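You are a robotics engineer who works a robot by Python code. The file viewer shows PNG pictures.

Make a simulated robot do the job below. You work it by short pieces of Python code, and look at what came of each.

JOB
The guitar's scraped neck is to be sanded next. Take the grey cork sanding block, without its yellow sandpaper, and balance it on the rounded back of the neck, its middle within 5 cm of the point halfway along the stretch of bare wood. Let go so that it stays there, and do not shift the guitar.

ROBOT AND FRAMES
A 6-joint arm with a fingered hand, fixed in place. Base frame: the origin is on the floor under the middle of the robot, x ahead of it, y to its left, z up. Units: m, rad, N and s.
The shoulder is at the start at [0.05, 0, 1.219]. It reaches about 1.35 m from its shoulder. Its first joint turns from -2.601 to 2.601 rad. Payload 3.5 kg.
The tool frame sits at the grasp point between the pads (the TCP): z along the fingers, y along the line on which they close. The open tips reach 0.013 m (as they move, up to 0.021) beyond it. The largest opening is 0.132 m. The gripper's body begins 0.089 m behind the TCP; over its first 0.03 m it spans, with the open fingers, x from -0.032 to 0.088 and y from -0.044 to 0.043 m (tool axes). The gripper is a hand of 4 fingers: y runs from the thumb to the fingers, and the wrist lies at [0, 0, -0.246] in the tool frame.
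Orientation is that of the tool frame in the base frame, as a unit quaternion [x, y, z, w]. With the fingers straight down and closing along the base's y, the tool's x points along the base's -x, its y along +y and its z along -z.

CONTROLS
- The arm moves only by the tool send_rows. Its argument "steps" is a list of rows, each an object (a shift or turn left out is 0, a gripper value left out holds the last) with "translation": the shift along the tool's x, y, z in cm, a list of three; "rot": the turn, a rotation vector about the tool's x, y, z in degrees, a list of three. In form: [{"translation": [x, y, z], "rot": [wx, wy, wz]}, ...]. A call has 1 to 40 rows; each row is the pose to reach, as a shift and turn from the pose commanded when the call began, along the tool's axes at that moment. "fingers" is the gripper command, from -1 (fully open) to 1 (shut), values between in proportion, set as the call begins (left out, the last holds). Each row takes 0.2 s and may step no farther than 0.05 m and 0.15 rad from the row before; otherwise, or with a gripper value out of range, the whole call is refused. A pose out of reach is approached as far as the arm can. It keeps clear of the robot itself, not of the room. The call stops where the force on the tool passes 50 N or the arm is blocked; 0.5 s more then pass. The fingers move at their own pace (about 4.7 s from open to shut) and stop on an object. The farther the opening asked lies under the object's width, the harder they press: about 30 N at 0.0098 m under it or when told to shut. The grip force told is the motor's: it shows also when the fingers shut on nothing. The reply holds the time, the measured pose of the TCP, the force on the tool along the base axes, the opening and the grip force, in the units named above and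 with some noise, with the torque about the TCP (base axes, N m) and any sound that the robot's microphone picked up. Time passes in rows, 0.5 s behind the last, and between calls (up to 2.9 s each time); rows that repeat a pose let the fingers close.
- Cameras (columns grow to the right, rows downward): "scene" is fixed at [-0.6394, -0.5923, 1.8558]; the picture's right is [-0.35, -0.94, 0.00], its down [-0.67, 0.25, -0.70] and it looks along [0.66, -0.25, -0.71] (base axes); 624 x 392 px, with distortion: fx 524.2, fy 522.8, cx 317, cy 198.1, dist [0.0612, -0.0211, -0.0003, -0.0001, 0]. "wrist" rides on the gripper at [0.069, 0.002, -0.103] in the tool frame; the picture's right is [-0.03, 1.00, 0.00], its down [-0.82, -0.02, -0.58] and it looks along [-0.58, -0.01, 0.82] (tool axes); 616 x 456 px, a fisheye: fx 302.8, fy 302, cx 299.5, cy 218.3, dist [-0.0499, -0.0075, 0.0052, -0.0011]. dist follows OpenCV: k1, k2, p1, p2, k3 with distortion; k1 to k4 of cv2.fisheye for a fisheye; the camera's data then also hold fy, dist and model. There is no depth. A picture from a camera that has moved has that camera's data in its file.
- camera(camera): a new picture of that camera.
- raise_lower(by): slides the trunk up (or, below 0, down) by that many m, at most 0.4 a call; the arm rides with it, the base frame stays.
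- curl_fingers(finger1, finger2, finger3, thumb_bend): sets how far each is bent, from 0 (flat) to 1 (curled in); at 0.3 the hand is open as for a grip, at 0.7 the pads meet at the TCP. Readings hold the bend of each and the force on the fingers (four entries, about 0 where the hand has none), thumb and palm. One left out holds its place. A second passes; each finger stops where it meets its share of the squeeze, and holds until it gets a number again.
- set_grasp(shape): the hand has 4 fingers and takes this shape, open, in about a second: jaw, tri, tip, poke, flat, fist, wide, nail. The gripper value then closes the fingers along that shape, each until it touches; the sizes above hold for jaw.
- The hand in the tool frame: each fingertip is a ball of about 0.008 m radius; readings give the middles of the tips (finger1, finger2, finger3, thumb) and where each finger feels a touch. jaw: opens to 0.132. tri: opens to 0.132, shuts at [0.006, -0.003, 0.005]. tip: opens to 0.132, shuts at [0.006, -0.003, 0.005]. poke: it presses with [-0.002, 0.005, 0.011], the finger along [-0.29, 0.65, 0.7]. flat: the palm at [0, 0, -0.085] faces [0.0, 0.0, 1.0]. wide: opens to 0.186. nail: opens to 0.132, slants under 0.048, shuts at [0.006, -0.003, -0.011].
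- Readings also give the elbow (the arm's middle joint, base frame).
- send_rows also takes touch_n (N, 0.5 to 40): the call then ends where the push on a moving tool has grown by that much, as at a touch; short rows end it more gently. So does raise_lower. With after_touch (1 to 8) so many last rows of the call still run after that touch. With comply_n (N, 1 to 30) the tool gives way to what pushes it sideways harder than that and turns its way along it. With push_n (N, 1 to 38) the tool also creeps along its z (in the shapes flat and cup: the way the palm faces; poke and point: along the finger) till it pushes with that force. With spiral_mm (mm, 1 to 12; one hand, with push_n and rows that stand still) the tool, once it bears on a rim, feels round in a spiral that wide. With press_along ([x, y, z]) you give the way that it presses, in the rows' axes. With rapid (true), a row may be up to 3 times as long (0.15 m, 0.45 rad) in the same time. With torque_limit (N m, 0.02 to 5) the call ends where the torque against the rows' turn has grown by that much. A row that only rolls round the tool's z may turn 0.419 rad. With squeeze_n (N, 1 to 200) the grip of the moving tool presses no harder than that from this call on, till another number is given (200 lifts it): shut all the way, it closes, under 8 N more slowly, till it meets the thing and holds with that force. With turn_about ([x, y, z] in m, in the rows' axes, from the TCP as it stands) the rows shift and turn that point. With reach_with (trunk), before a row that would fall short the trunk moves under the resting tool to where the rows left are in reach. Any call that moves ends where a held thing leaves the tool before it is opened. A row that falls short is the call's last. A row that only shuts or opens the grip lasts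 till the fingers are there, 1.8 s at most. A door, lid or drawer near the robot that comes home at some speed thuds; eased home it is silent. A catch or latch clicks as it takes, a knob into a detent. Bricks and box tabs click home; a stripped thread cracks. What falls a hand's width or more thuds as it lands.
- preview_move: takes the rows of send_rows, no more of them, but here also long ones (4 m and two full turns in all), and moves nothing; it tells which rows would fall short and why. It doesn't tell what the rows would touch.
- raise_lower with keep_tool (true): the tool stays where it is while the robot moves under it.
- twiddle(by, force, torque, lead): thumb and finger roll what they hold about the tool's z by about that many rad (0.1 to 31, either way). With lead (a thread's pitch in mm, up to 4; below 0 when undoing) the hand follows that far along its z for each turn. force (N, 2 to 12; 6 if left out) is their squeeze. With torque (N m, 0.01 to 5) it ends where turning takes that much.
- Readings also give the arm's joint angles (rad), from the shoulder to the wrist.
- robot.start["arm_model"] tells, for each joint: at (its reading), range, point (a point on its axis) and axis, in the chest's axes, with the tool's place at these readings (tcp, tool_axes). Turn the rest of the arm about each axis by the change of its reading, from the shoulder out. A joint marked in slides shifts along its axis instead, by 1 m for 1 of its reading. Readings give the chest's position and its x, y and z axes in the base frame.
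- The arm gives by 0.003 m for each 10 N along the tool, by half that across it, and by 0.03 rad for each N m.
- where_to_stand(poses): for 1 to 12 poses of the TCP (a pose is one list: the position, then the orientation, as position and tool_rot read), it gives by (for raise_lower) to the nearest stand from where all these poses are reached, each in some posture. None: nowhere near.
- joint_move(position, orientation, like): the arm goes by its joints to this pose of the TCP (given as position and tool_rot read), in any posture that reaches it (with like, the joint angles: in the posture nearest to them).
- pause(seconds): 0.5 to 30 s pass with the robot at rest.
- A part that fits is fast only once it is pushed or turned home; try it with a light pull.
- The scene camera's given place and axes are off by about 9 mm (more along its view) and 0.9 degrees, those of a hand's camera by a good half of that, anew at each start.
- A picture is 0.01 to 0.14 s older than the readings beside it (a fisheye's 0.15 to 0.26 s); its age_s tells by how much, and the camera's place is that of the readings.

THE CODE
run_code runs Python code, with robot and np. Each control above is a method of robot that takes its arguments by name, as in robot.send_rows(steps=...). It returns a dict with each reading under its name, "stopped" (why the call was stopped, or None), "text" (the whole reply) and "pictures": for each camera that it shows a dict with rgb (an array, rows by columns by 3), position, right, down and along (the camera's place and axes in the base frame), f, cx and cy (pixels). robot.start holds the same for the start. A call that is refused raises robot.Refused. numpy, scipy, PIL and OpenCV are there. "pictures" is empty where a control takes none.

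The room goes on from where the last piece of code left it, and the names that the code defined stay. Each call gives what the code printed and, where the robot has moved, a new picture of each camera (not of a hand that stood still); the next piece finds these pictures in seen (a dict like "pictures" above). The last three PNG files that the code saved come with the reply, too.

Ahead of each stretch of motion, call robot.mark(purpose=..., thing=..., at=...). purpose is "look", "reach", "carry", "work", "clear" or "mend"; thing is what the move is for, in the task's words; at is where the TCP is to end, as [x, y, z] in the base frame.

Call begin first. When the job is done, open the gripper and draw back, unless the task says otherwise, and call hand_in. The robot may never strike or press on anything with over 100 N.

Request:
begin()

```text
The code runs in /workdir/runs/start0.
clock: 0.0
position: [0.8756, -0.3949, 0.9736]
tool_rot: [0.0, 1.0, 0.0, 0.001]
wrist_force: [0.3, -0.4, 0.0]
wrist_torque: [0.03, -0.01, 0.02]
grip_width: 0.1318
grasp_force: 0.0
shape: jaw
bend: [0.3, 0.3, 0.3, 0.3]
finger forces: [0.0, 0.0, 0.0, 0.1, 0.0, 0.0]
fingertips: [[0.0174, 0.0743, 0.0047], [-0.0175, 0.074, 0.0052], [-0.0176, -0.0737, 0.0054], [0.0176, -0.074, 0.005]]
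joint angles: [0.447, 0.0, 0.178, 0.257, 0.0, -1.571, -2.018]
elbow: [0.7851, -0.352, 1.2185]
trunk travel left (down, up): [-0.884, 0.086]
chest position: [-0.0003, -0.0002, 1.2193]
chest axes: [[1.0, 0.0, 0.0], [0.0, 1.0, 0.0], [0.0, 0.0, 1.0]]
at 0 s; pictures: scene, wrist
```

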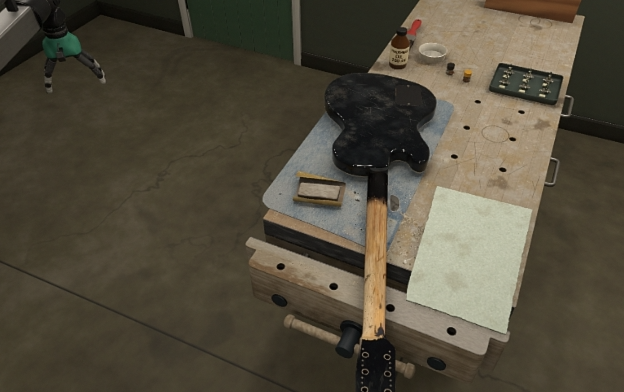

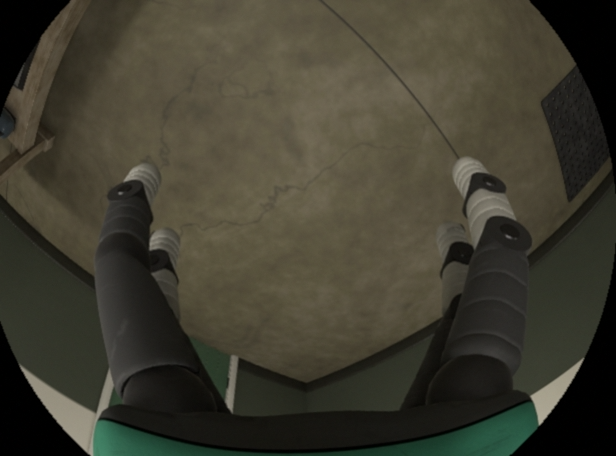

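```python
import cv2, json
from PIL import Image
S=robot.start
print({k:v for k,v in S.items() if k not in('pictures','text')})
for c,p in S['pictures'].items(): print(c,{k:v for k,v in p.items() if k!='rgb'})
im=S['pictures']['scene']['rgb']
Image.fromarray(im).resize((1872,1176),Image.LANCZOS).save('full.png')
Image.fromarray(im[160:225,280:360]).resize((1280,1040),Image.BICUBIC).save('blk.png')
```

```text
{'stopped': None, 'clock': 0.0, 'position': [0.8756, -0.3949, 0.9736], 'tool_rot': [0.0, 1.0, 0.0, 0.001], 'wrist_force': [0.3, -0.4, 0.0], 'wrist_torque': [0.03, -0.01, 0.02], 'grip_width': 0.1318, 'grasp_force': 0.0, 'shape': 'jaw', 'bend': [0.3, 0.3, 0.3, 0.3], 'finger forces': [0.0, 0.0, 0.0, 0.1, 0.0, 0.0], 'fingertips': [[0.0174, 0.0743, 0.0047], [-0.0175, 0.074, 0.0052], [-0.0176, -0.0737, 0.0054], [0.0176, -0.074, 0.005]], 'joint angles': [0.447, 0.0, 0.178, 0.257, 0.0, -1.571, -2.018], 'elbow': [0.7851, -0.352, 1.2185], 'trunk travel left (down, up)': [-0.884, 0.086], 'chest position': [-0.0003, -0.0002, 1.2193], 'chest axes': [[1.0, 0.0, 0.0], [0.0, 1.0, 0.0], [0.0, 0.0, 1.0]], 'arm_model': {'at': [0.44646, 0.00017, 0.17837, 0.25691, 0.0, -1.5708, -2.01725], 'range': [[-2.56563, 2.56563], [0.0, 0.0], [0.0, 0.31416], [0.0, 0.31416], [-2.86234, 2.86234], [-2.00713, 2.00713], [-3.00197, 3.00197]], 'point': [[0.05, 0.0, -0.11], [0.05, 0.0, 0.0], [0.5356, -0.2324, 0.0], [0.7854, -0.352, 0.0], [0.7854, -0.352, 0.0], [0.8756, -0.3951, 0.0], [0.8756, -0.3952, -0.065]], 'axis': [[0.0, 0.0, -1.0], [0.0, 0.0, 0.0], [0.902, -0.4317, 0.0], [0.902, -0.4317, 0.0], [0.902, -0.4317, 0.0], [-0.4317, -0.902, 0.0], [0.0, 0.0, -1.0]], 'slides': [False, False, True, True, False, False, False], 'tcp': [0.8756, -0.3952, -0.2463], 'tool_axes': [[-1.0, 0.0, 0.0], [0.0, 1.0, 0.0],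 [0.0, 0.0, -1.0]]}}
scene {'position': array([-0.6394, -0.5923,  1.8558]), 'right': array([-0.3483, -0.9374,  0.    ]), 'down': array([-0.665 ,  0.2471, -0.7048]), 'along': array([ 0.6606, -0.2454, -0.7094]), 'f': 524.2, 'cx': 317.0, 'cy': 198.1, 'fy': 522.8, 'dist': array([ 0.0612, -0.0211, -0.0003, -0.0001,  0.    ]), 'model': 'radial', 'age_s': 0.047}
wrist {'position': array([ 0.8049, -0.395 ,  1.0747]), 'right': array([ 2.520e-02,  9.997e-01, -7.000e-04]), 'down': array([ 0.816 , -0.0202,  0.5777]), 'along': array([ 0.5775, -0.0152, -0.8162]), 'f': 302.8, 'cx': 299.5, 'cy': 218.3, 'fy': 302.0, 'dist': array([-0.0499, -0.0075,  0.0052, -0.0011]), 'model': 'fisheye', 'age_s': 0.215}
at 0 s; pictures: full.png, blk.png
```

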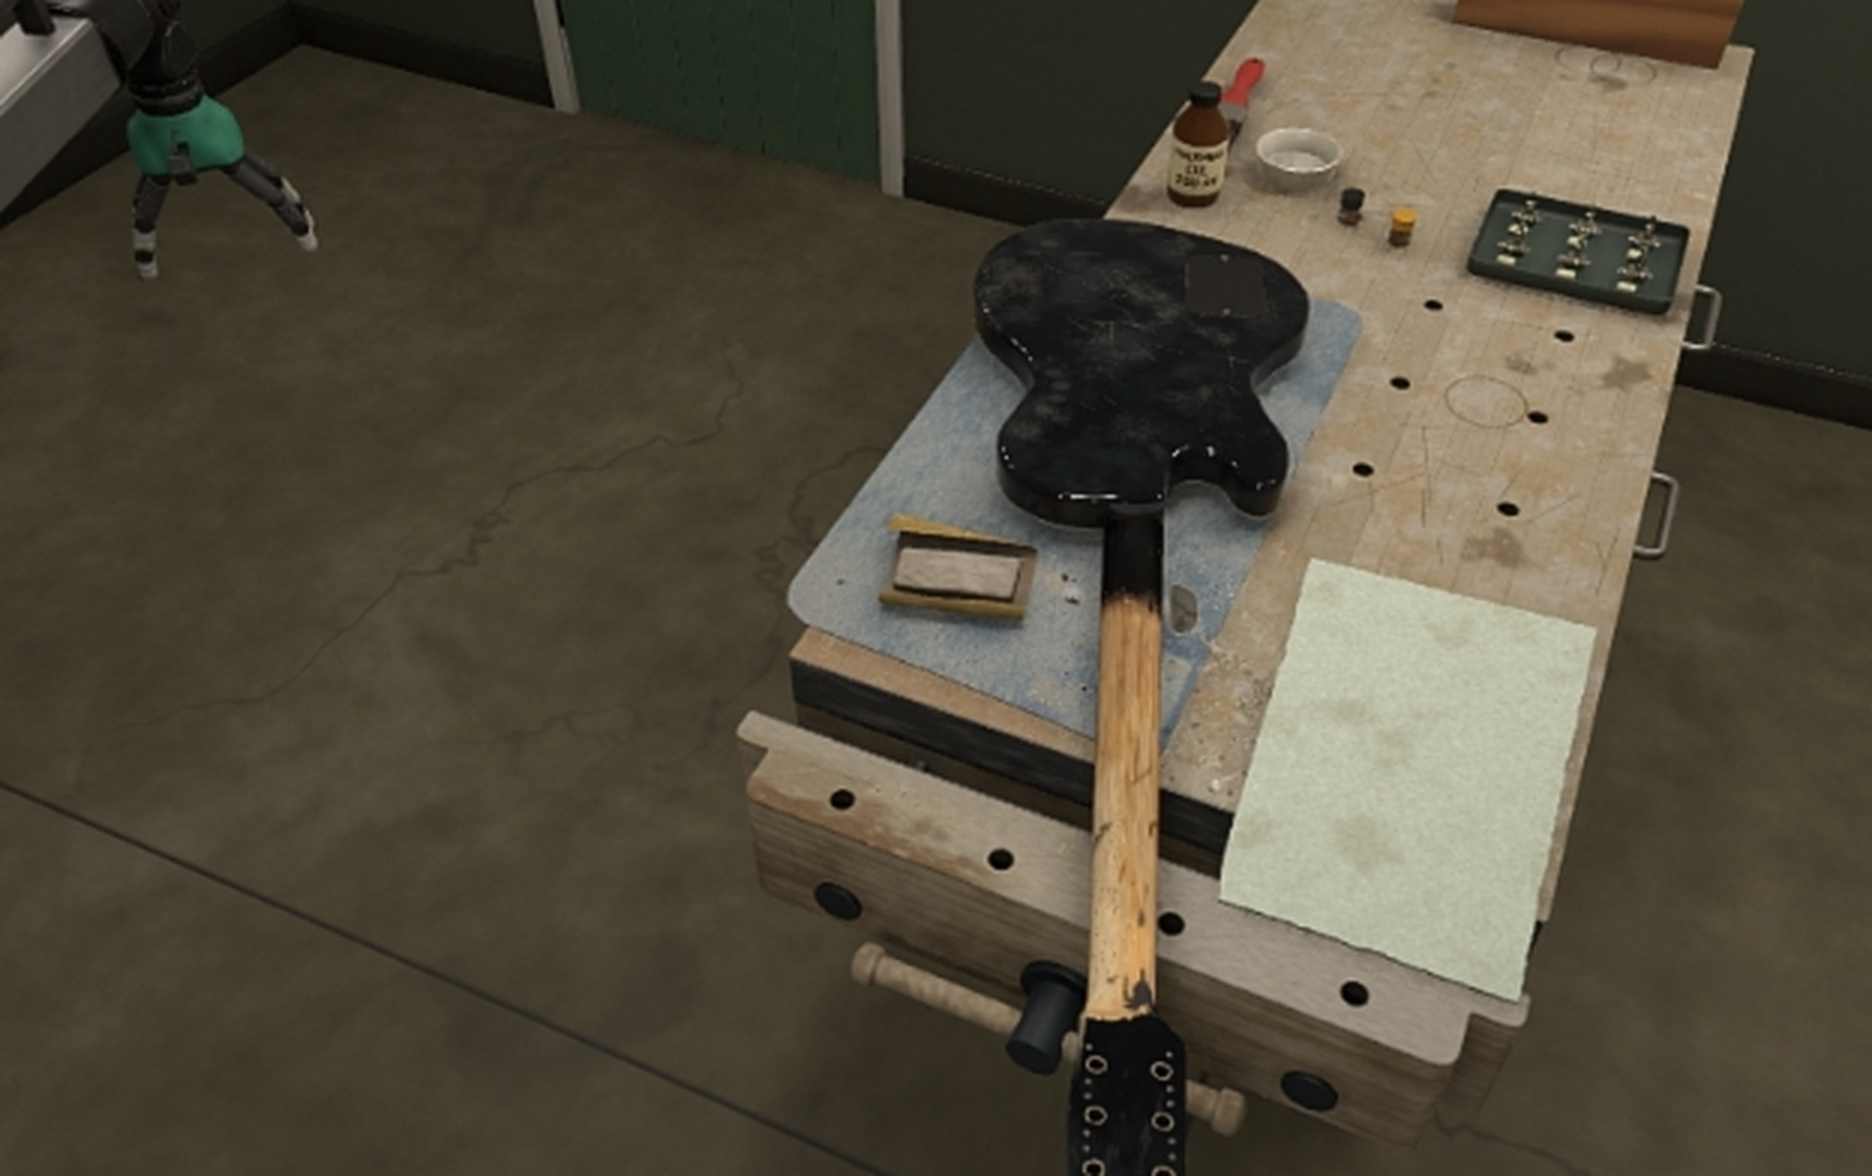

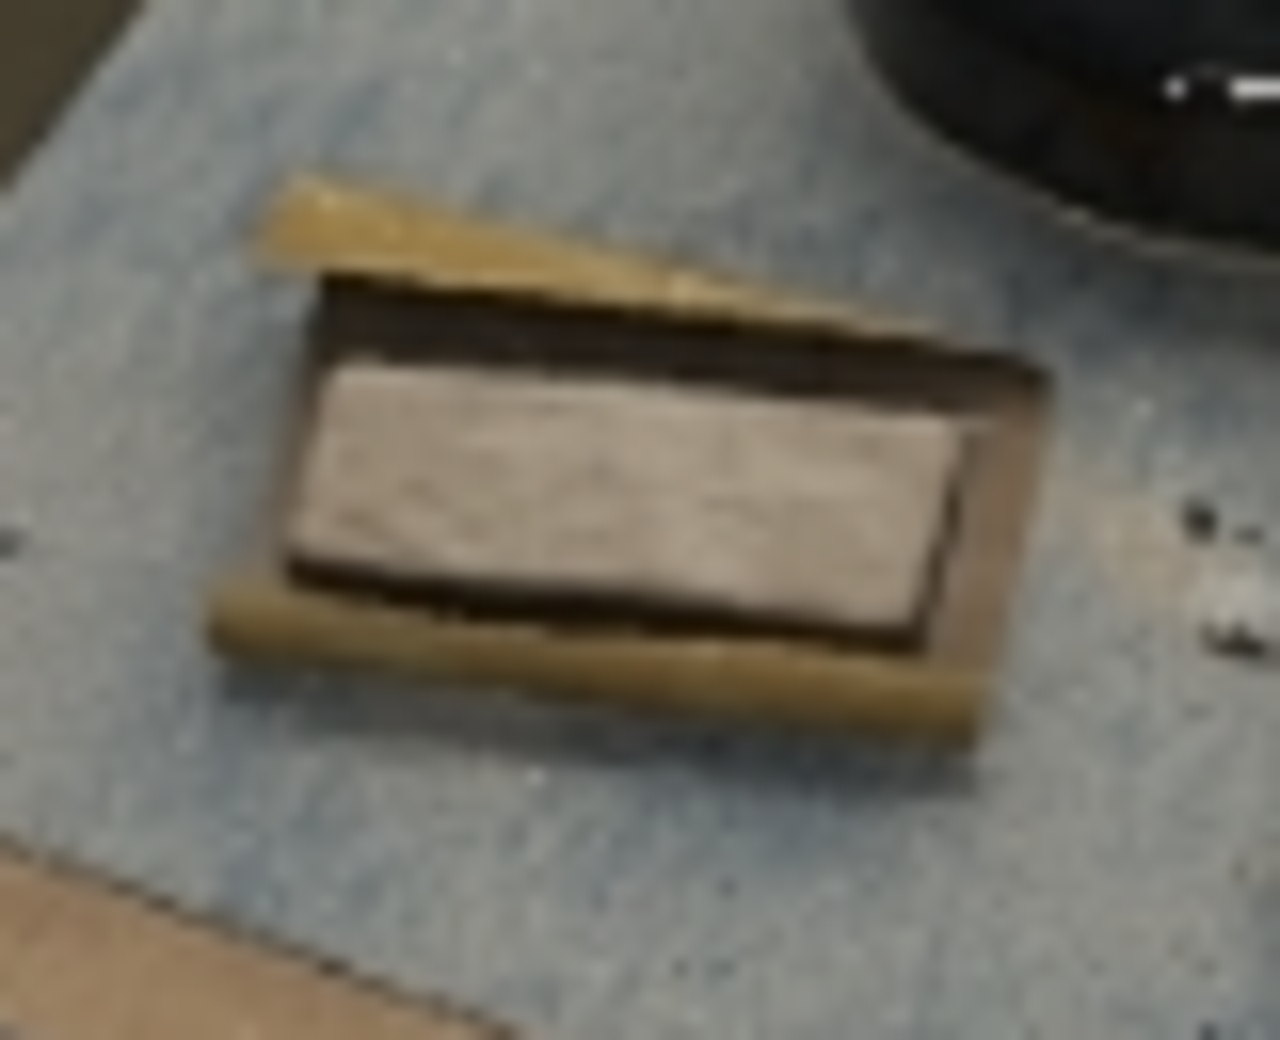

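```python
from scipy.spatial.transform import Rotation as Rot
def ray(p,u,v):
    K=np.array([[p['f'],0,p['cx']],[0,p['fy'],p['cy']],[0,0,1.]])
    pt=np.array([[[u,v]]],float)
    if p['model']=='fisheye': n=cv2.fisheye.undistortPoints(pt,K,np.array(p['dist'],float))[0,0]
    else: n=cv2.undistortPoints(pt,K,np.array(p['dist'],float))[0,0]
    d=n[0]*np.array(p['right'])+n[1]*np.array(p['down'])+np.array(p['along'])
    return np.array(p['position'],float),d/np.linalg.norm(d)
def atz(p,u,v,z):
    o,d=ray(p,u,v); return o+d*(z-o[2])/d[2]
def proj(p,X):
    X=np.atleast_2d(X).astype(float)-np.array(p['position'])
    c=np.stack([X@np.array(p['right']),X@np.array(p['down']),X@np.array(p['along'])],1)
    K=np.array([[p['f'],0,p['cx']],[0,p['fy'],p['cy']],[0,0,1.]])
    if p['model']=='fisheye':
        r=np.hypot(c[:,0],c[:,1]); th=np.arctan2(r,c[:,2]); k=p['dist']
        td=th*(1+k[0]*th**2+k[1]*th**4+k[2]*th**6+k[3]*th**8)
        return np.stack([p['f']*td*c[:,0]/r+p['cx'],p['fy']*td*c[:,1]/r+p['cy']],1)
    return cv2.projectPoints(c,np.zeros(3),np.zeros(3),K,np.array(p['dist'],float))[0][:,0]
def avg(cam,n=8):
    ims=[];ps=[]
    for i in range(n):
        r=robot.camera(camera=cam); p=r['pictures'][cam]; ims.append(p['rgb'].astype(float)); ps.append(p)
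    p=dict(p); p['rgb']=np.clip(np.mean(ims,0)+.5,0,255).astype(np.uint8)
    for k in('position','right','down','along'): p[k]=np.mean([q[k] for q in ps],0)
    return p
def crop(p,x0,y0,x1,y1,s,name,gain=1,pts=None):
    im=p['rgb'] if isinstance(p,dict) else p
    c=cv2.resize(np.clip(im[y0:y1,x0:x1].astype(float)*gain,0,255).astype(np.uint8),None,fx=s,fy=s,interpolation=cv2.INTER_CUBIC)
    if pts is not None:
        for u,v in pts: cv2.circle(c,(int((u-x0+.5)*s),int((v-y0+.5)*s)),3,(255,0,0),-1)
    Image.fromarray(c).save(name)
sc0=avg('scene',10)
crop(sc0,280,160,360,225,16,'blk.png',1.3)
crop(sc0,330,160,430,392,6,'neck.png',1.2)
bc=[(280+x/16-.5,160+y/16-.5) for x,y in[(335,362),(965,420),(915,630),(285,552)]]
for z in(.75,.8,.85,.9,.95,1.0):
    P=np.array([atz(sc0,u,v,z) for u,v in bc])
    print(z,P.mean(0).round(3),np.linalg.norm(P-np.roll(P,-1,0),axis=1).round(4),atz(sc0,377,199,z).round(3),atz(sc0,373,339,z).round(3))
tp=np.array(S['position'])+Rot.from_quat(S['tool_rot']).apply(S['fingertips'])
print(proj(sc0,tp)); print(proj(S['pictures']['wrist'],tp))
print(robot.camera(camera='scene')['text'])
```

```text
0.75 [ 0.421 -0.991  0.75 ] [0.1213 0.0575 0.1192 0.0525] [ 0.325 -1.14   0.75 ] [-0.091 -0.935  0.75 ]
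0.8 [ 0.373 -0.973  0.8  ] [0.1158 0.0549 0.1139 0.0501] [ 0.281 -1.116  0.8  ] [-0.116 -0.92   0.8  ]
0.85 [ 0.325 -0.955  0.85 ] [0.1103 0.0523 0.1085 0.0478] [ 0.238 -1.091  0.85 ] [-0.141 -0.904  0.85 ]
0.9 [ 0.277 -0.937  0.9  ] [0.1049 0.0497 0.1031 0.0454] [ 0.194 -1.066  0.9  ] [-0.166 -0.889  0.9  ]
0.95 [ 0.229 -0.919  0.95 ] [0.0994 0.0471 0.0977 0.043 ] [ 0.15  -1.041  0.95 ] [-0.191 -0.873  0.95 ]
1.0 [ 0.181 -0.901  1.   ] [0.0939 0.0445 0.0923 0.0406] [ 0.107 -1.016  1.   ] [-0.215 -0.858  1.   ]
[[ 50.52596236  94.10485221]
 [ 50.41094916  87.8747286 ]
 [103.05720528  78.84881446]
 [104.16711543  84.82902622]]
[[470.37490047 175.257149  ]
 [451.64878016 236.36764792]
 [158.02076478 242.14210784]
 [136.71833252 181.36970295]]
taken
at 0 s; pictures: blk.png, neck.png
```

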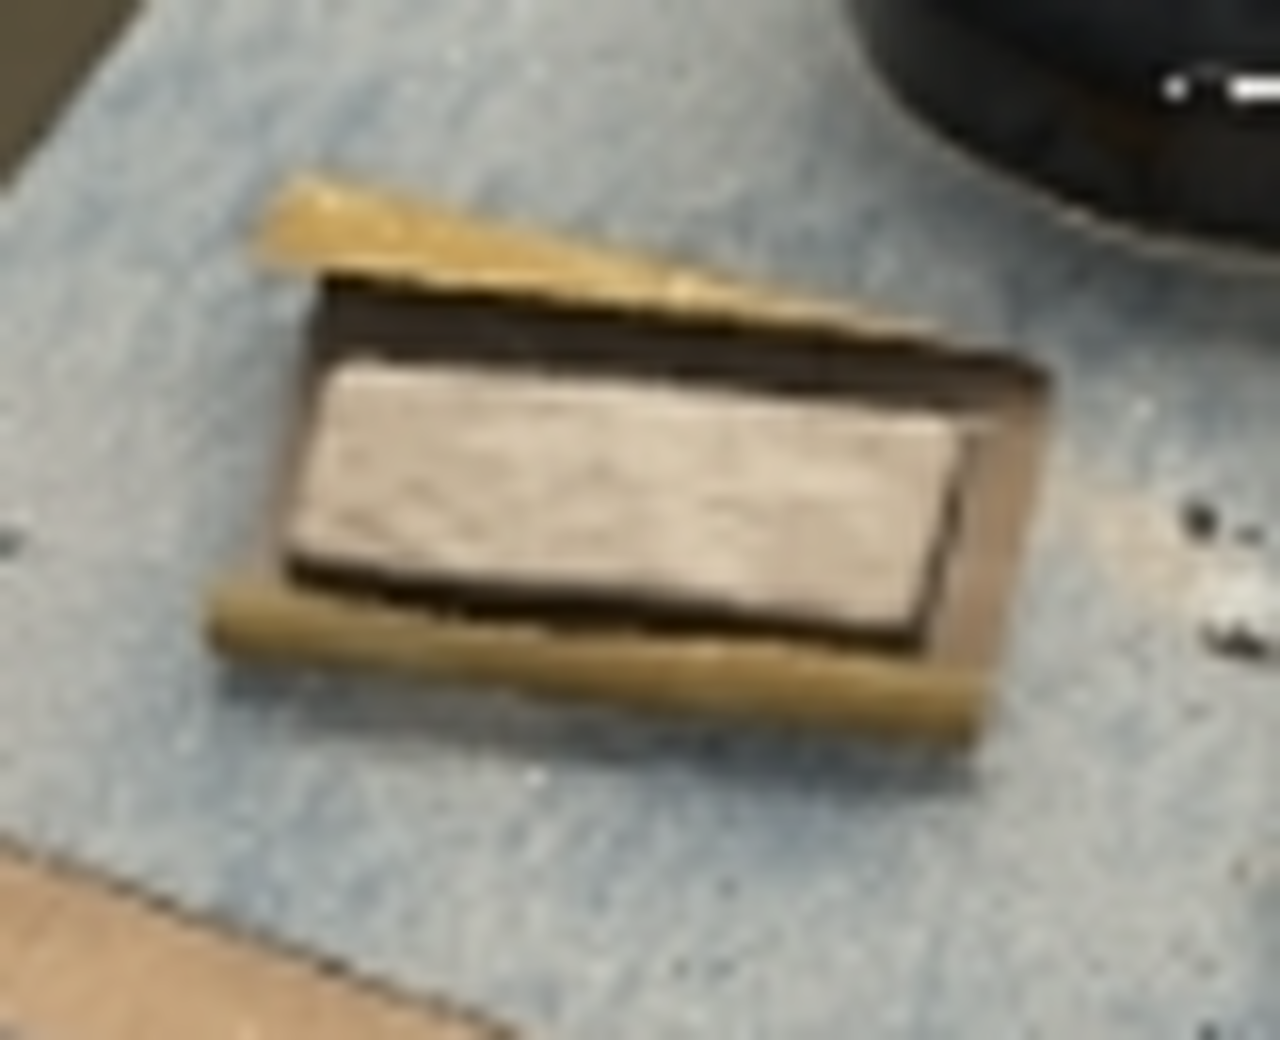

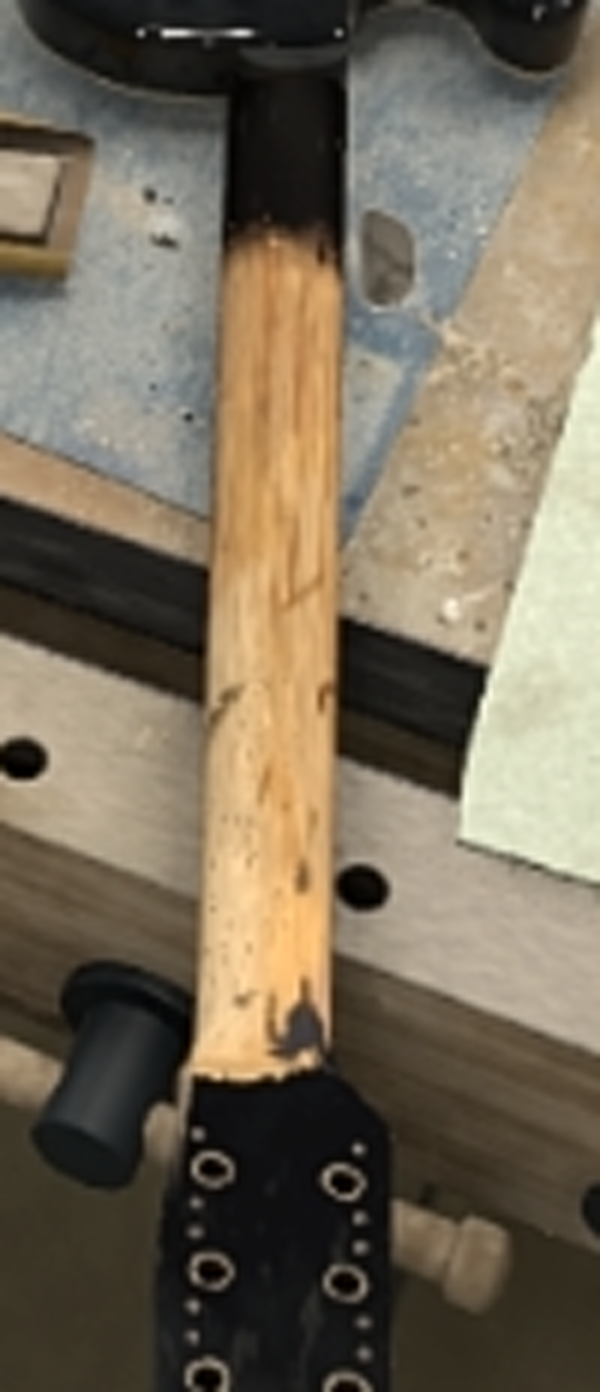

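```python
from scipy.spatial.transform import Slerp
R0=Rot.from_quat([0,1,0,0])
def Ryaw(d): return Rot.from_euler('z',d,degrees=True)*R0
cmd={'p':np.array([0.8756,-0.3952,0.9732]),'R':R0}
def rows_to(p,R,n=None,via=None,vmax=0.04):
    p=np.array(p,float);p0=cmd['p'];Rc=cmd['R']
    rv=(Rc.inv()*R).as_rotvec()
    L=np.linalg.norm(p-p0) if via is None else np.linalg.norm(via-p0)+np.linalg.norm(p-via)
    if n is None: n=int(max(3,np.ceil(1.57*L/vmax),np.ceil(1.57*np.linalg.norm(rv)/0.12)))
    out=[]
    for i in range(1,n+1):
        s=.5-.5*np.cos(np.pi*i/n)
        q=p0+(p-p0)*s if via is None else (1-s)**2*p0+2*s*(1-s)*np.array(via)+s*s*p
        out.append({'translation':(Rc.inv().apply(q-p0)*100).tolist(),'rot':np.degrees(rv*s).tolist()})
    return out
def show(r):
    for k,v in r.items():
        if k not in('pictures','text','chest axes','elbow'): print(k,':',v)
def go(p,R,n=None,via=None,vmax=0.04,**kw):
    r=robot.send_rows(steps=rows_to(p,R,n,via,vmax),**kw)
    if r['stopped'] is None: cmd['p']=np.array(p,float);cmd['R']=R
    else: cmd['p']=np.array(r['position']);cmd['R']=Rot.from_quat(r['tool_rot'])
    print(r['text']); return r
P=np.array([atz(sc0,u,v,.9) for u,v in bc]); d=(P[0]-P[1]+P[3]-P[2]); print(np.degrees(np.arctan2(d[1],d[0]))-90)
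print(robot.preview_move(steps=rows_to([0.33,-0.83,1.05],Ryaw(-25)))['text'])
print(robot.where_to_stand(poses=[[0.33,-0.83,1.05,*Ryaw(-25).as_quat()],[0.277,-0.937,.9,*Ryaw(-25).as_quat()],[0,-0.96,.96,*Ryaw(-26).as_quat()]])['text'])
```

```text
-29.161339961124973
would fall short: row 4, 5, 6, 7, 8, 9, 10, 11, 12, 13, 14, 15, 16, 17, 18, 19, 20, 21, 22, 23, 24, 25, 26, 27, 28 (row 4: the arm can't take that pose from this posture; short by 0.016 m and 0.017 rad; no clear posture reaches the last pose from here; with reach_with the robot looks for a place from which the rows are in reach)
fingertips at the last pose, as now bent (base frame): [[0.345, -0.755, 1.044], [0.378, -0.77, 1.044], [0.315, -0.905, 1.044], [0.282, -0.889, 1.044]]
by: None
at 0 s; pictures: scene, wrist
```

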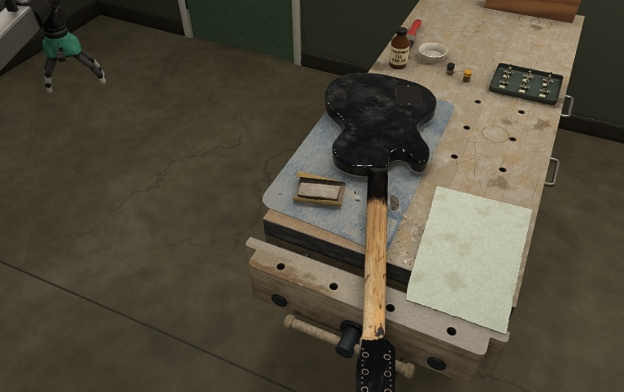

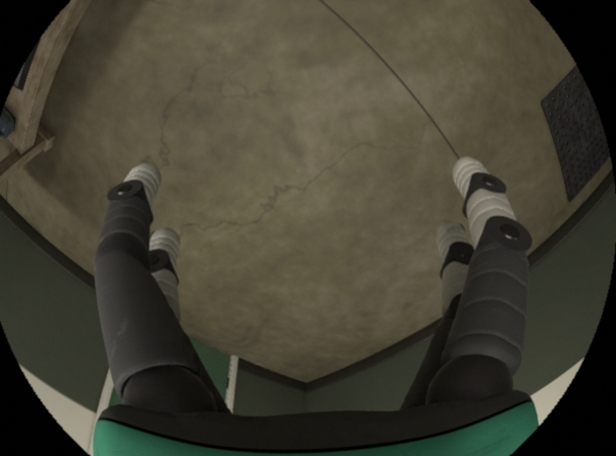

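```python
def pv(p,R,n=None):
    r=robot.preview_move(steps=rows_to(p,R,n)); print(np.round(p,3),r['text'].split('\n')[0]); return r
p0=cmd['p']
for dz in(.005,.01,.02,.04,.07,-.01,-.03,-.06,-.1,-.2): pv(p0+[0,0,dz],R0,4)
for z in(.9732,.99,1.0,1.02,1.04): pv([0.33,-0.83,z],Ryaw(-25))
for pp in([0.33,-0.83,1.05],[0.33,-0.83,1.02],[0.33,-0.83,1.0],[0.277,-0.937,.9],[0,-0.96,.96]):
    print(pp,robot.where_to_stand(poses=[[*pp,*Ryaw(-27).as_quat()]])['text'])
```

```text
[ 0.876 -0.395  0.978] would fall short: row 3, 4 (row 3: the arm can't take that pose from this posture; short by 0.004 m and 0.0 rad; no clear posture reaches the last pose from here; with reach_with the robot looks for a place from which the rows are in reach)
[ 0.876 -0.395  0.983] would fall short: row 2, 3, 4 (row 2: the arm can't take that pose from this posture; short by 0.005 m and 0.0 rad; no clear posture reaches the last pose from here; with reach_with the robot looks for a place from which the rows are in reach)
[ 0.876 -0.395  0.993] would fall short: row 2, 3, 4 (row 2: the arm can't take that pose from this posture; short by 0.01 m and 0.0 rad; no clear posture reaches the last pose from here; with reach_with the robot looks for a place from which the rows are in reach)
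[ 0.876 -0.395  1.013] would fall short: row 1, 2, 3, 4 (row 1: the arm can't take that pose from this posture; short by 0.006 m and 0.0 rad; no clear posture reaches the last pose from here; with reach_with the robot looks for a place from which the rows are in reach)
[ 0.876 -0.395  1.043] would fall short: row 1, 2, 3, 4 (row 1: the arm can't take that pose from this posture; short by 0.01 m and 0.0 rad; no clear posture reaches the last pose from here; with reach_with the robot looks for a place from which the rows are in reach)
[ 0.876 -0.395  0.963] would fall short: row 2, 3, 4 (row 2: the arm can't take that pose from this posture; short by 0.005 m and 0.0 rad; no clear posture reaches the last pose from here; with reach_with the robot looks for a place from which the rows are in reach)
[ 0.876 -0.395  0.943] would fall short: row 1, 2, 3, 4 (row 1: the arm can't take that pose from this posture; short by 0.004 m and 0.0 rad; no clear posture reaches the last pose from here; with reach_with the robot looks for a place from which the rows are in reach)
[ 0.876 -0.395  0.913] would fall short: row 1, 2, 3, 4 (row 1: the arm can't take that pose from this posture; short by 0.009 m and 0.0 rad; no clear posture reaches the last pose from here; with reach_with the robot looks for a place from which the rows are in reach)
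[ 0.876 -0.395  0.873] would fall short: row 1, 2, 3, 4 (row 1: the arm can't take that pose from this posture; short by 0.014 m and 0.0 rad; the last pose is in reach with the trunk moved by -0.1 m; with reach_with the robot looks for a place from which the rows are in reach)
[ 0.876 -0.395  0.773] would fall short: row 1, 2, 3, 4 (row 1: the arm can't take that pose from this posture; short by 0.029 m and 0.0 rad; the last pose is in reach with the trunk moved by -0.2 m; with reach_with the robot looks for a place from which the rows are in reach)
[ 0.33  -0.83   0.973] every row is in reach
[ 0.33 -0.83  0.99] would fall short: row 8, 9, 10, 11, 12, 13, 14, 15, 16, 17, 18, 19, 20, 21, 22, 23, 24, 25, 26, 27, 28 (row 8: the arm can't take that pose from this posture; short by 0.029 m and 0.017 rad; no clear posture reaches the last pose from here; with reach_with the robot looks for a place from which the rows are in reach)
[ 0.33 -0.83  1.  ] would fall short: row 6, 7, 8, 9, 10, 11, 12, 13, 14, 15, 16, 17, 18, 19, 20, 21, 22, 23, 24, 25, 26, 27, 28 (row 6: the arm can't take that pose from this posture; short by 0.012 m and 0.0 rad; no clear posture reaches the last pose from here; with reach_with the robot looks for a place from which the rows are in reach)
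[ 0.33 -0.83  1.02] would fall short: row 5, 6, 7, 8, 9, 10, 11, 12, 13, 14, 15, 16, 17, 18, 19, 20, 21, 22, 23, 24, 25, 26, 27, 28 (row 5: the arm can't take that pose from this posture; short by 0.02 m and 0.017 rad; no clear posture reaches the last pose from here; with reach_with the robot looks for a place from which the rows are in reach)
[ 0.33 -0.83  1.04] would fall short: row 4, 5, 6, 7, 8, 9, 10, 11, 12, 13, 14, 15, 16, 17, 18, 19, 20, 21, 22, 23, 24, 25, 26, 27, 28 (row 4: the arm can't take that pose from this posture; short by 0.016 m and 0.017 rad; no clear posture reaches the last pose from here; with reach_with the robot looks for a place from which the rows are in reach)
[0.33, -0.83, 1.05] by: None
[0.33, -0.83, 1.02] by: None
[0.33, -0.83, 1.0] by: None
[0.277, -0.937, 0.9] by: None
[0, -0.96, 0.96] by: None
at 0 s; pictures: scene, wrist
```

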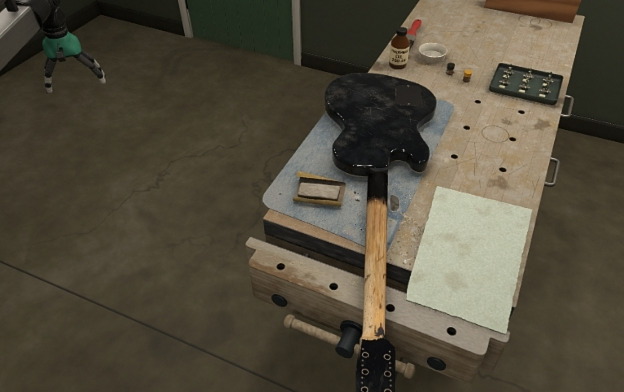

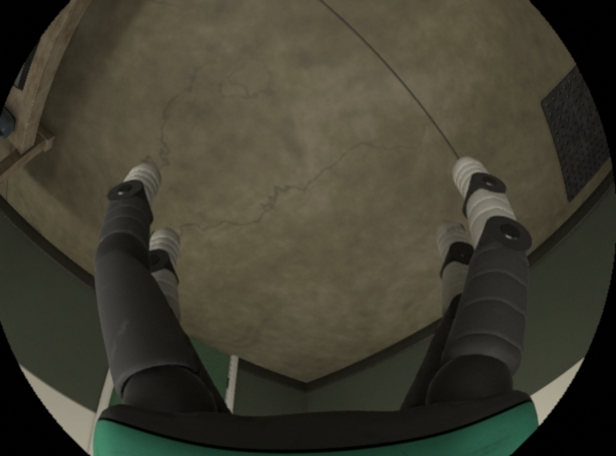

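```python
def lift(by,**kw):
    r=robot.raise_lower(by=by,**kw); print(r['text'])
    if r['stopped'] is None: cmd['p']=cmd['p']+[0,0,by]
    else: cmd['p']=np.array([cmd['p'][0],cmd['p'][1],r['position'][2]])
    return r
robot.mark(purpose='reach',thing='grey cork sanding block',at=[0.31,-0.83,1.033])
r=lift(0.06)
r=go([0.31,-0.83,cmd['p'][2]],Ryaw(-28))
rA=r;wA=avg('wrist',8);sA=avg('scene',6)
crop(wA,0,0,616,456,3,'w.png',1.2)
```

```text
clock: 1.2
position: [0.8753, -0.3957, 1.033]
tool_rot: [0.0, 1.0, 0.0, 0.001]
wrist_force: [0.1, 0.9, -0.1]
wrist_torque: [0.02, 0.01, 0.02]
grip_width: 0.1318
grasp_force: 0.2
shape: jaw
bend: [0.3, 0.3, 0.3, 0.3]
finger forces: [0.1, 0.0, 0.1, 0.1, 0.0, 0.0]
fingertips: [[0.0174, 0.0743, 0.0047], [-0.0175, 0.074, 0.0052], [-0.0176, -0.0737, 0.0054], [0.0176, -0.074, 0.005]]
joint angles: [0.447, 0.0, 0.178, 0.257, 0.0, -1.571, -2.018]
elbow: [0.7851, -0.3517, 1.281]
trunk travel left (down, up): [-0.944, 0.026]
chest position: [0.0003, 0.0001, 1.2792]
chest axes: [[1.0, 0.0, -0.0001], [0.0, 1.0, 0.0], [0.0001, 0.0, 1.0]]
clock: 7.3
position: [0.3097, -0.8302, 1.0335]
tool_rot: [0.241, 0.971, 0.0, 0.0]
wrist_force: [0.0, 0.5, -0.5]
wrist_torque: [-0.02, -0.01, 0.0]
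grip_width: 0.1318
grasp_force: 0.1
shape: jaw
bend: [0.3, 0.3, 0.3, 0.3]
finger forces: [0.0, 0.0, 0.0, 0.1, 0.1, 0.0]
fingertips: [[0.0174, 0.0743, 0.0047], [-0.0175, 0.074, 0.0052], [-0.0176, -0.0737, 0.0054], [0.0176, -0.074, 0.005]]
joint angles: [1.267, 0.0, 0.162, 0.229, 0.0, -1.571, -2.351]
elbow: [0.2807, -0.7355, 1.2773]
joints allow a turn about the tool's z of: [5.236, -0.524]
trunk travel left (down, up): [-0.944, 0.026]
chest position: [0.0002, 0.0001, 1.2791]
chest axes: [[1.0, 0.0, 0.0], [0.0, 1.0, 0.0], [0.0, 0.0, 1.0]]
at 7 s; pictures: scene, wrist, w.png
```

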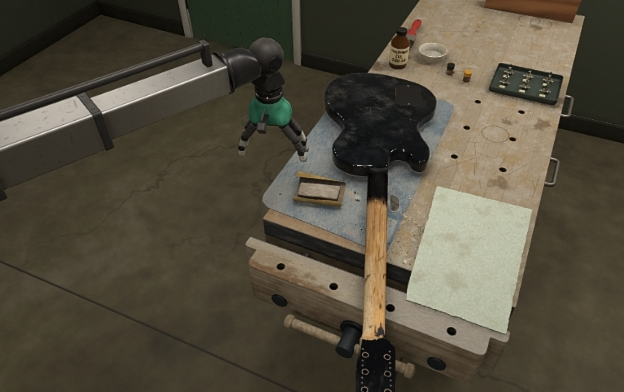

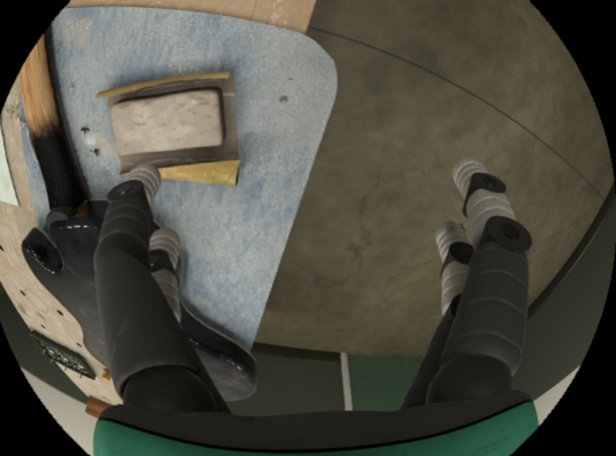

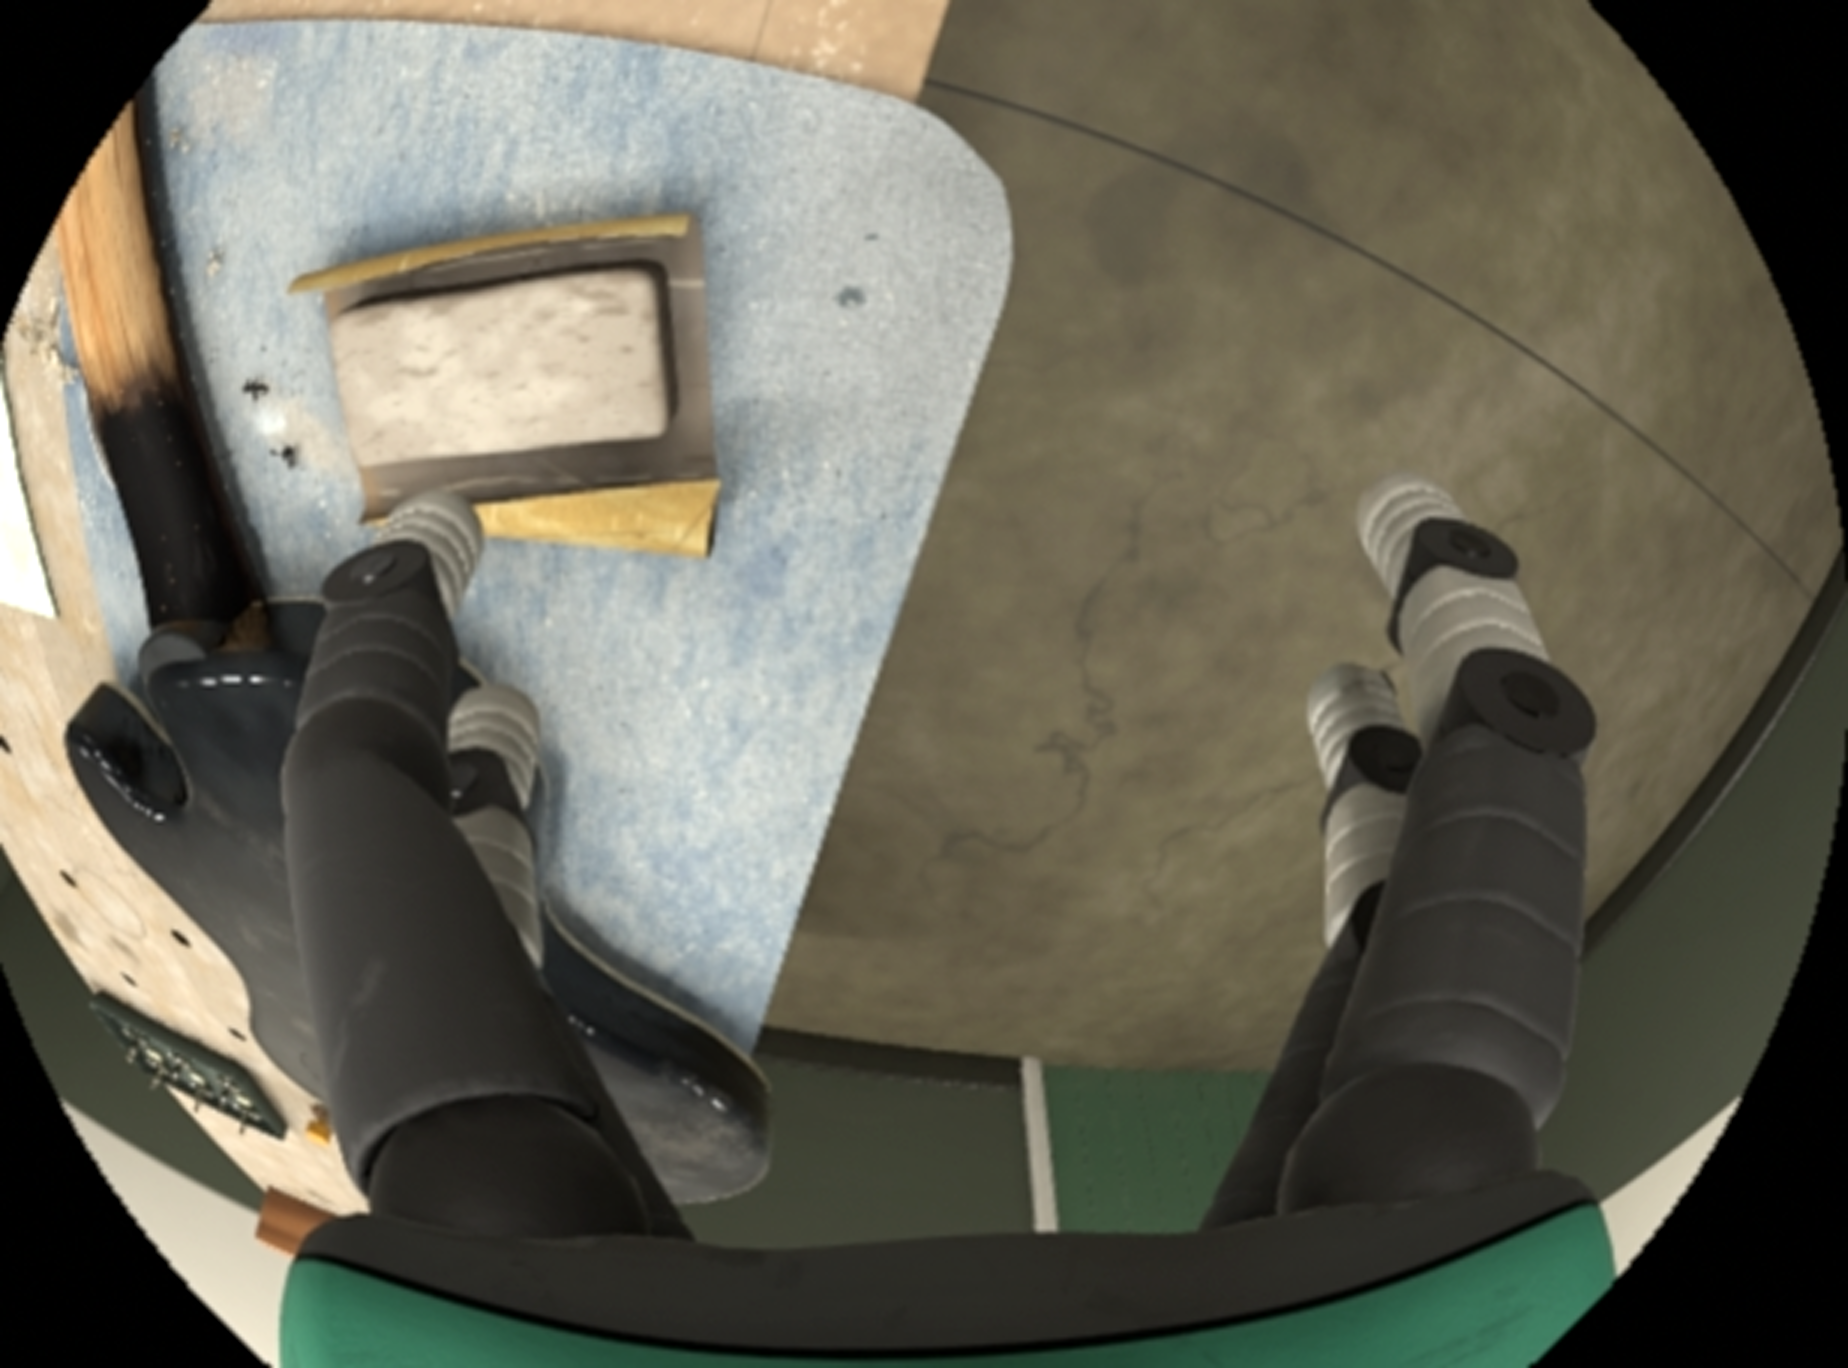

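```python
def tri(obs):
    A=np.zeros((3,3));b=np.zeros(3);rs=[ray(p,u,v) for p,u,v in obs]
    for o,d in rs:
        M=np.eye(3)-np.outer(d,d);A+=M;b+=M@o
    X=np.linalg.solve(A,b)
    return X,[round(float(np.linalg.norm(np.cross(X-o,d))),4) for o,d in rs]
f3=lambda x,y:(x/3-.5,y/3-.5)
wc=[f3(670,435),f3(358,467),f3(328,315),f3(652,264)]
for a,b in zip(bc,wc): print(tri([(sc0,*a),(wA,*b)]))
for a,b in[((841,581),(851,296)),((1066,578),(289,455)),((1071,600),(256,388)),((808,626),(918,102))]:
    print('mat',tri([(sc0,*f3(*a)),(wA,*f3(*b))]))
def tips(r): return np.array(r['position'])+Rot.from_quat(r['tool_rot']).apply(r['fingertips'])
crop(sA,225,110,325,180,12,'s.png',1.3,proj(sA,tips(rA)))
crop(wA,85,55,255,195,8,'w.png',1.2)
```

```text
(array([ 0.28944141, -0.88873323,  0.93037497]), [0.0039, 0.0039])
(array([ 0.24472446, -0.97969815,  0.92456652]), [0.0052, 0.0052])
(array([ 0.2032953 , -0.95425432,  0.92608771]), [0.0047, 0.0047])
(array([ 0.25023971, -0.86676532,  0.93219553]), [0.0037, 0.0037])
mat (array([ 0.28351923, -0.8323335 ,  0.91793753]), [0.0019, 0.0019])
mat (array([ 0.22380327, -1.0135274 ,  0.9092707 ]), [0.005, 0.005])
mat (array([ 0.19783145, -1.00694412,  0.91002278]), [0.0046, 0.0046])
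mat (array([ 0.24839839, -0.79321194,  0.91186663]), [0.0009, 0.0009])
at 7 s; pictures: s.png, w.png
```

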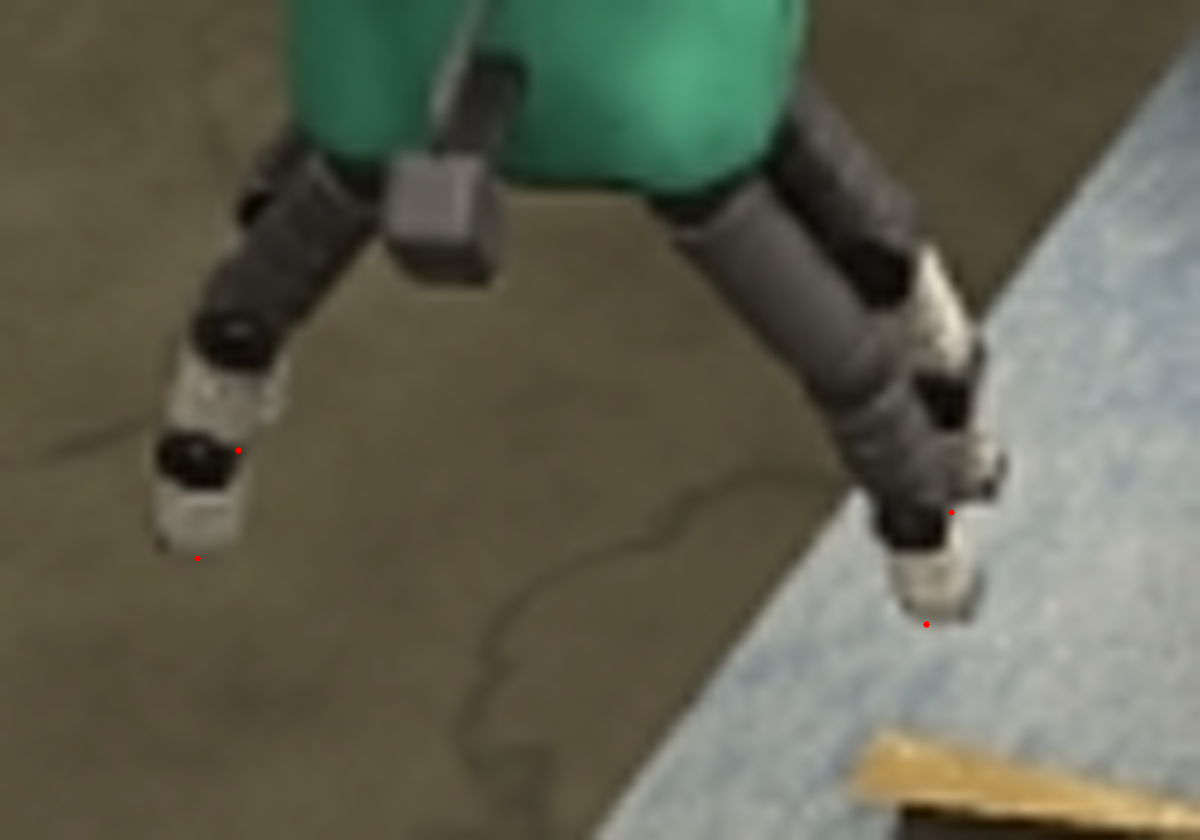

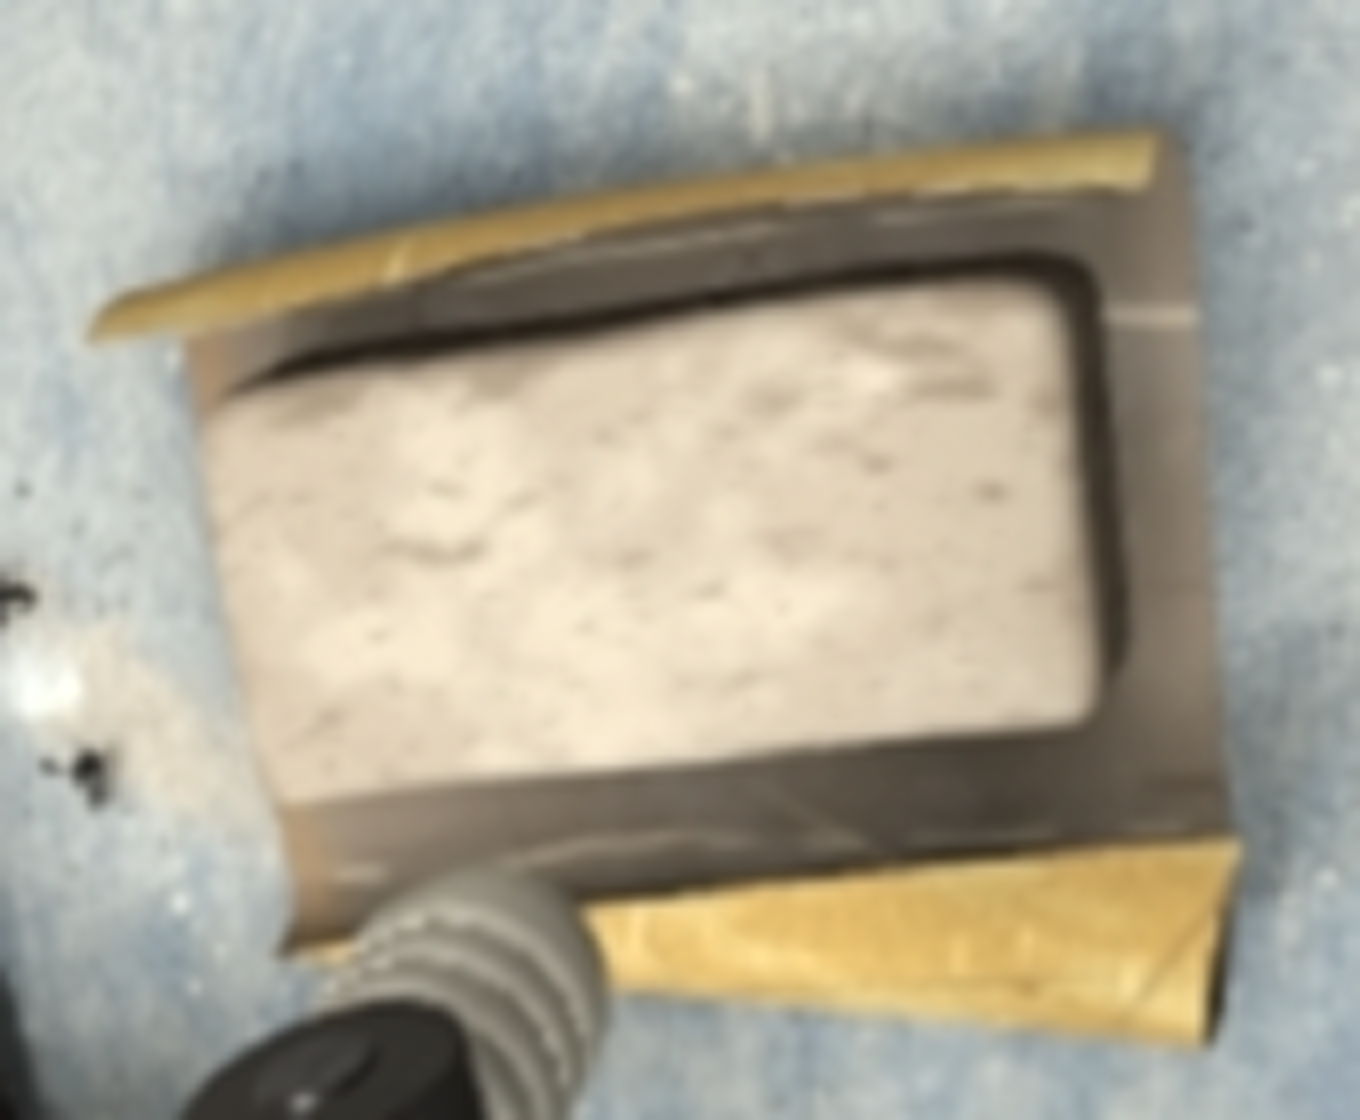

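```python
P=np.array([atz(wA,u,v,.926) for u,v in wc]); d=(P[0]-P[1]+P[3]-P[2]); yaw=np.degrees(np.arctan2(d[1],d[0]))-90
print(P.mean(0),yaw,np.linalg.norm(P-np.roll(P,-1,0),axis=1))
c=P.mean(0)
robot.mark(purpose='reach',thing='grey cork sanding block',at=[float(c[0]),float(c[1]),0.925])
rB=go([c[0],c[1],cmd['p'][2]],Ryaw(yaw),vmax=.03)
wB=avg('wrist',8);sB=avg('scene',6)
crop(wB,0,0,616,456,3,'w.png',1.1)
```

```text
[ 0.24642217 -0.91800365  0.926     ] -28.960340840382187 [0.09736165 0.0467394  0.09637875 0.04486456]
clock: 9.0
position: [0.2474, -0.9178, 1.0323]
tool_rot: [0.25, 0.968, 0.001, 0.0]
wrist_force: [0.0, 0.9, -1.0]
wrist_torque: [-0.03, 0.0, 0.02]
grip_width: 0.1318
grasp_force: 0.0
shape: jaw
bend: [0.3, 0.3, 0.3, 0.3]
finger forces: [0.1, 0.1, 0.2, 0.0, 0.0, 0.0]
fingertips: [[0.0174, 0.0743, 0.0047], [-0.0175, 0.074, 0.0052], [-0.0176, -0.0737, 0.0054], [0.0176, -0.074, 0.005]]
joint angles: [1.36, 0.0, 0.197, 0.262, 0.002, -1.573, -2.428]
elbow: [0.2271, -0.8213, 1.2812]
joints allow a turn about the tool's z of: [5.411, -0.524]
trunk travel left (down, up): [-0.944, 0.026]
chest position: [0.0002, 0.0001, 1.2791]
chest axes: [[1.0, -0.0001, 0.0], [0.0001, 1.0, 0.0], [0.0, 0.0, 1.0]]
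at 9 s; pictures: scene, wrist, w.png
```

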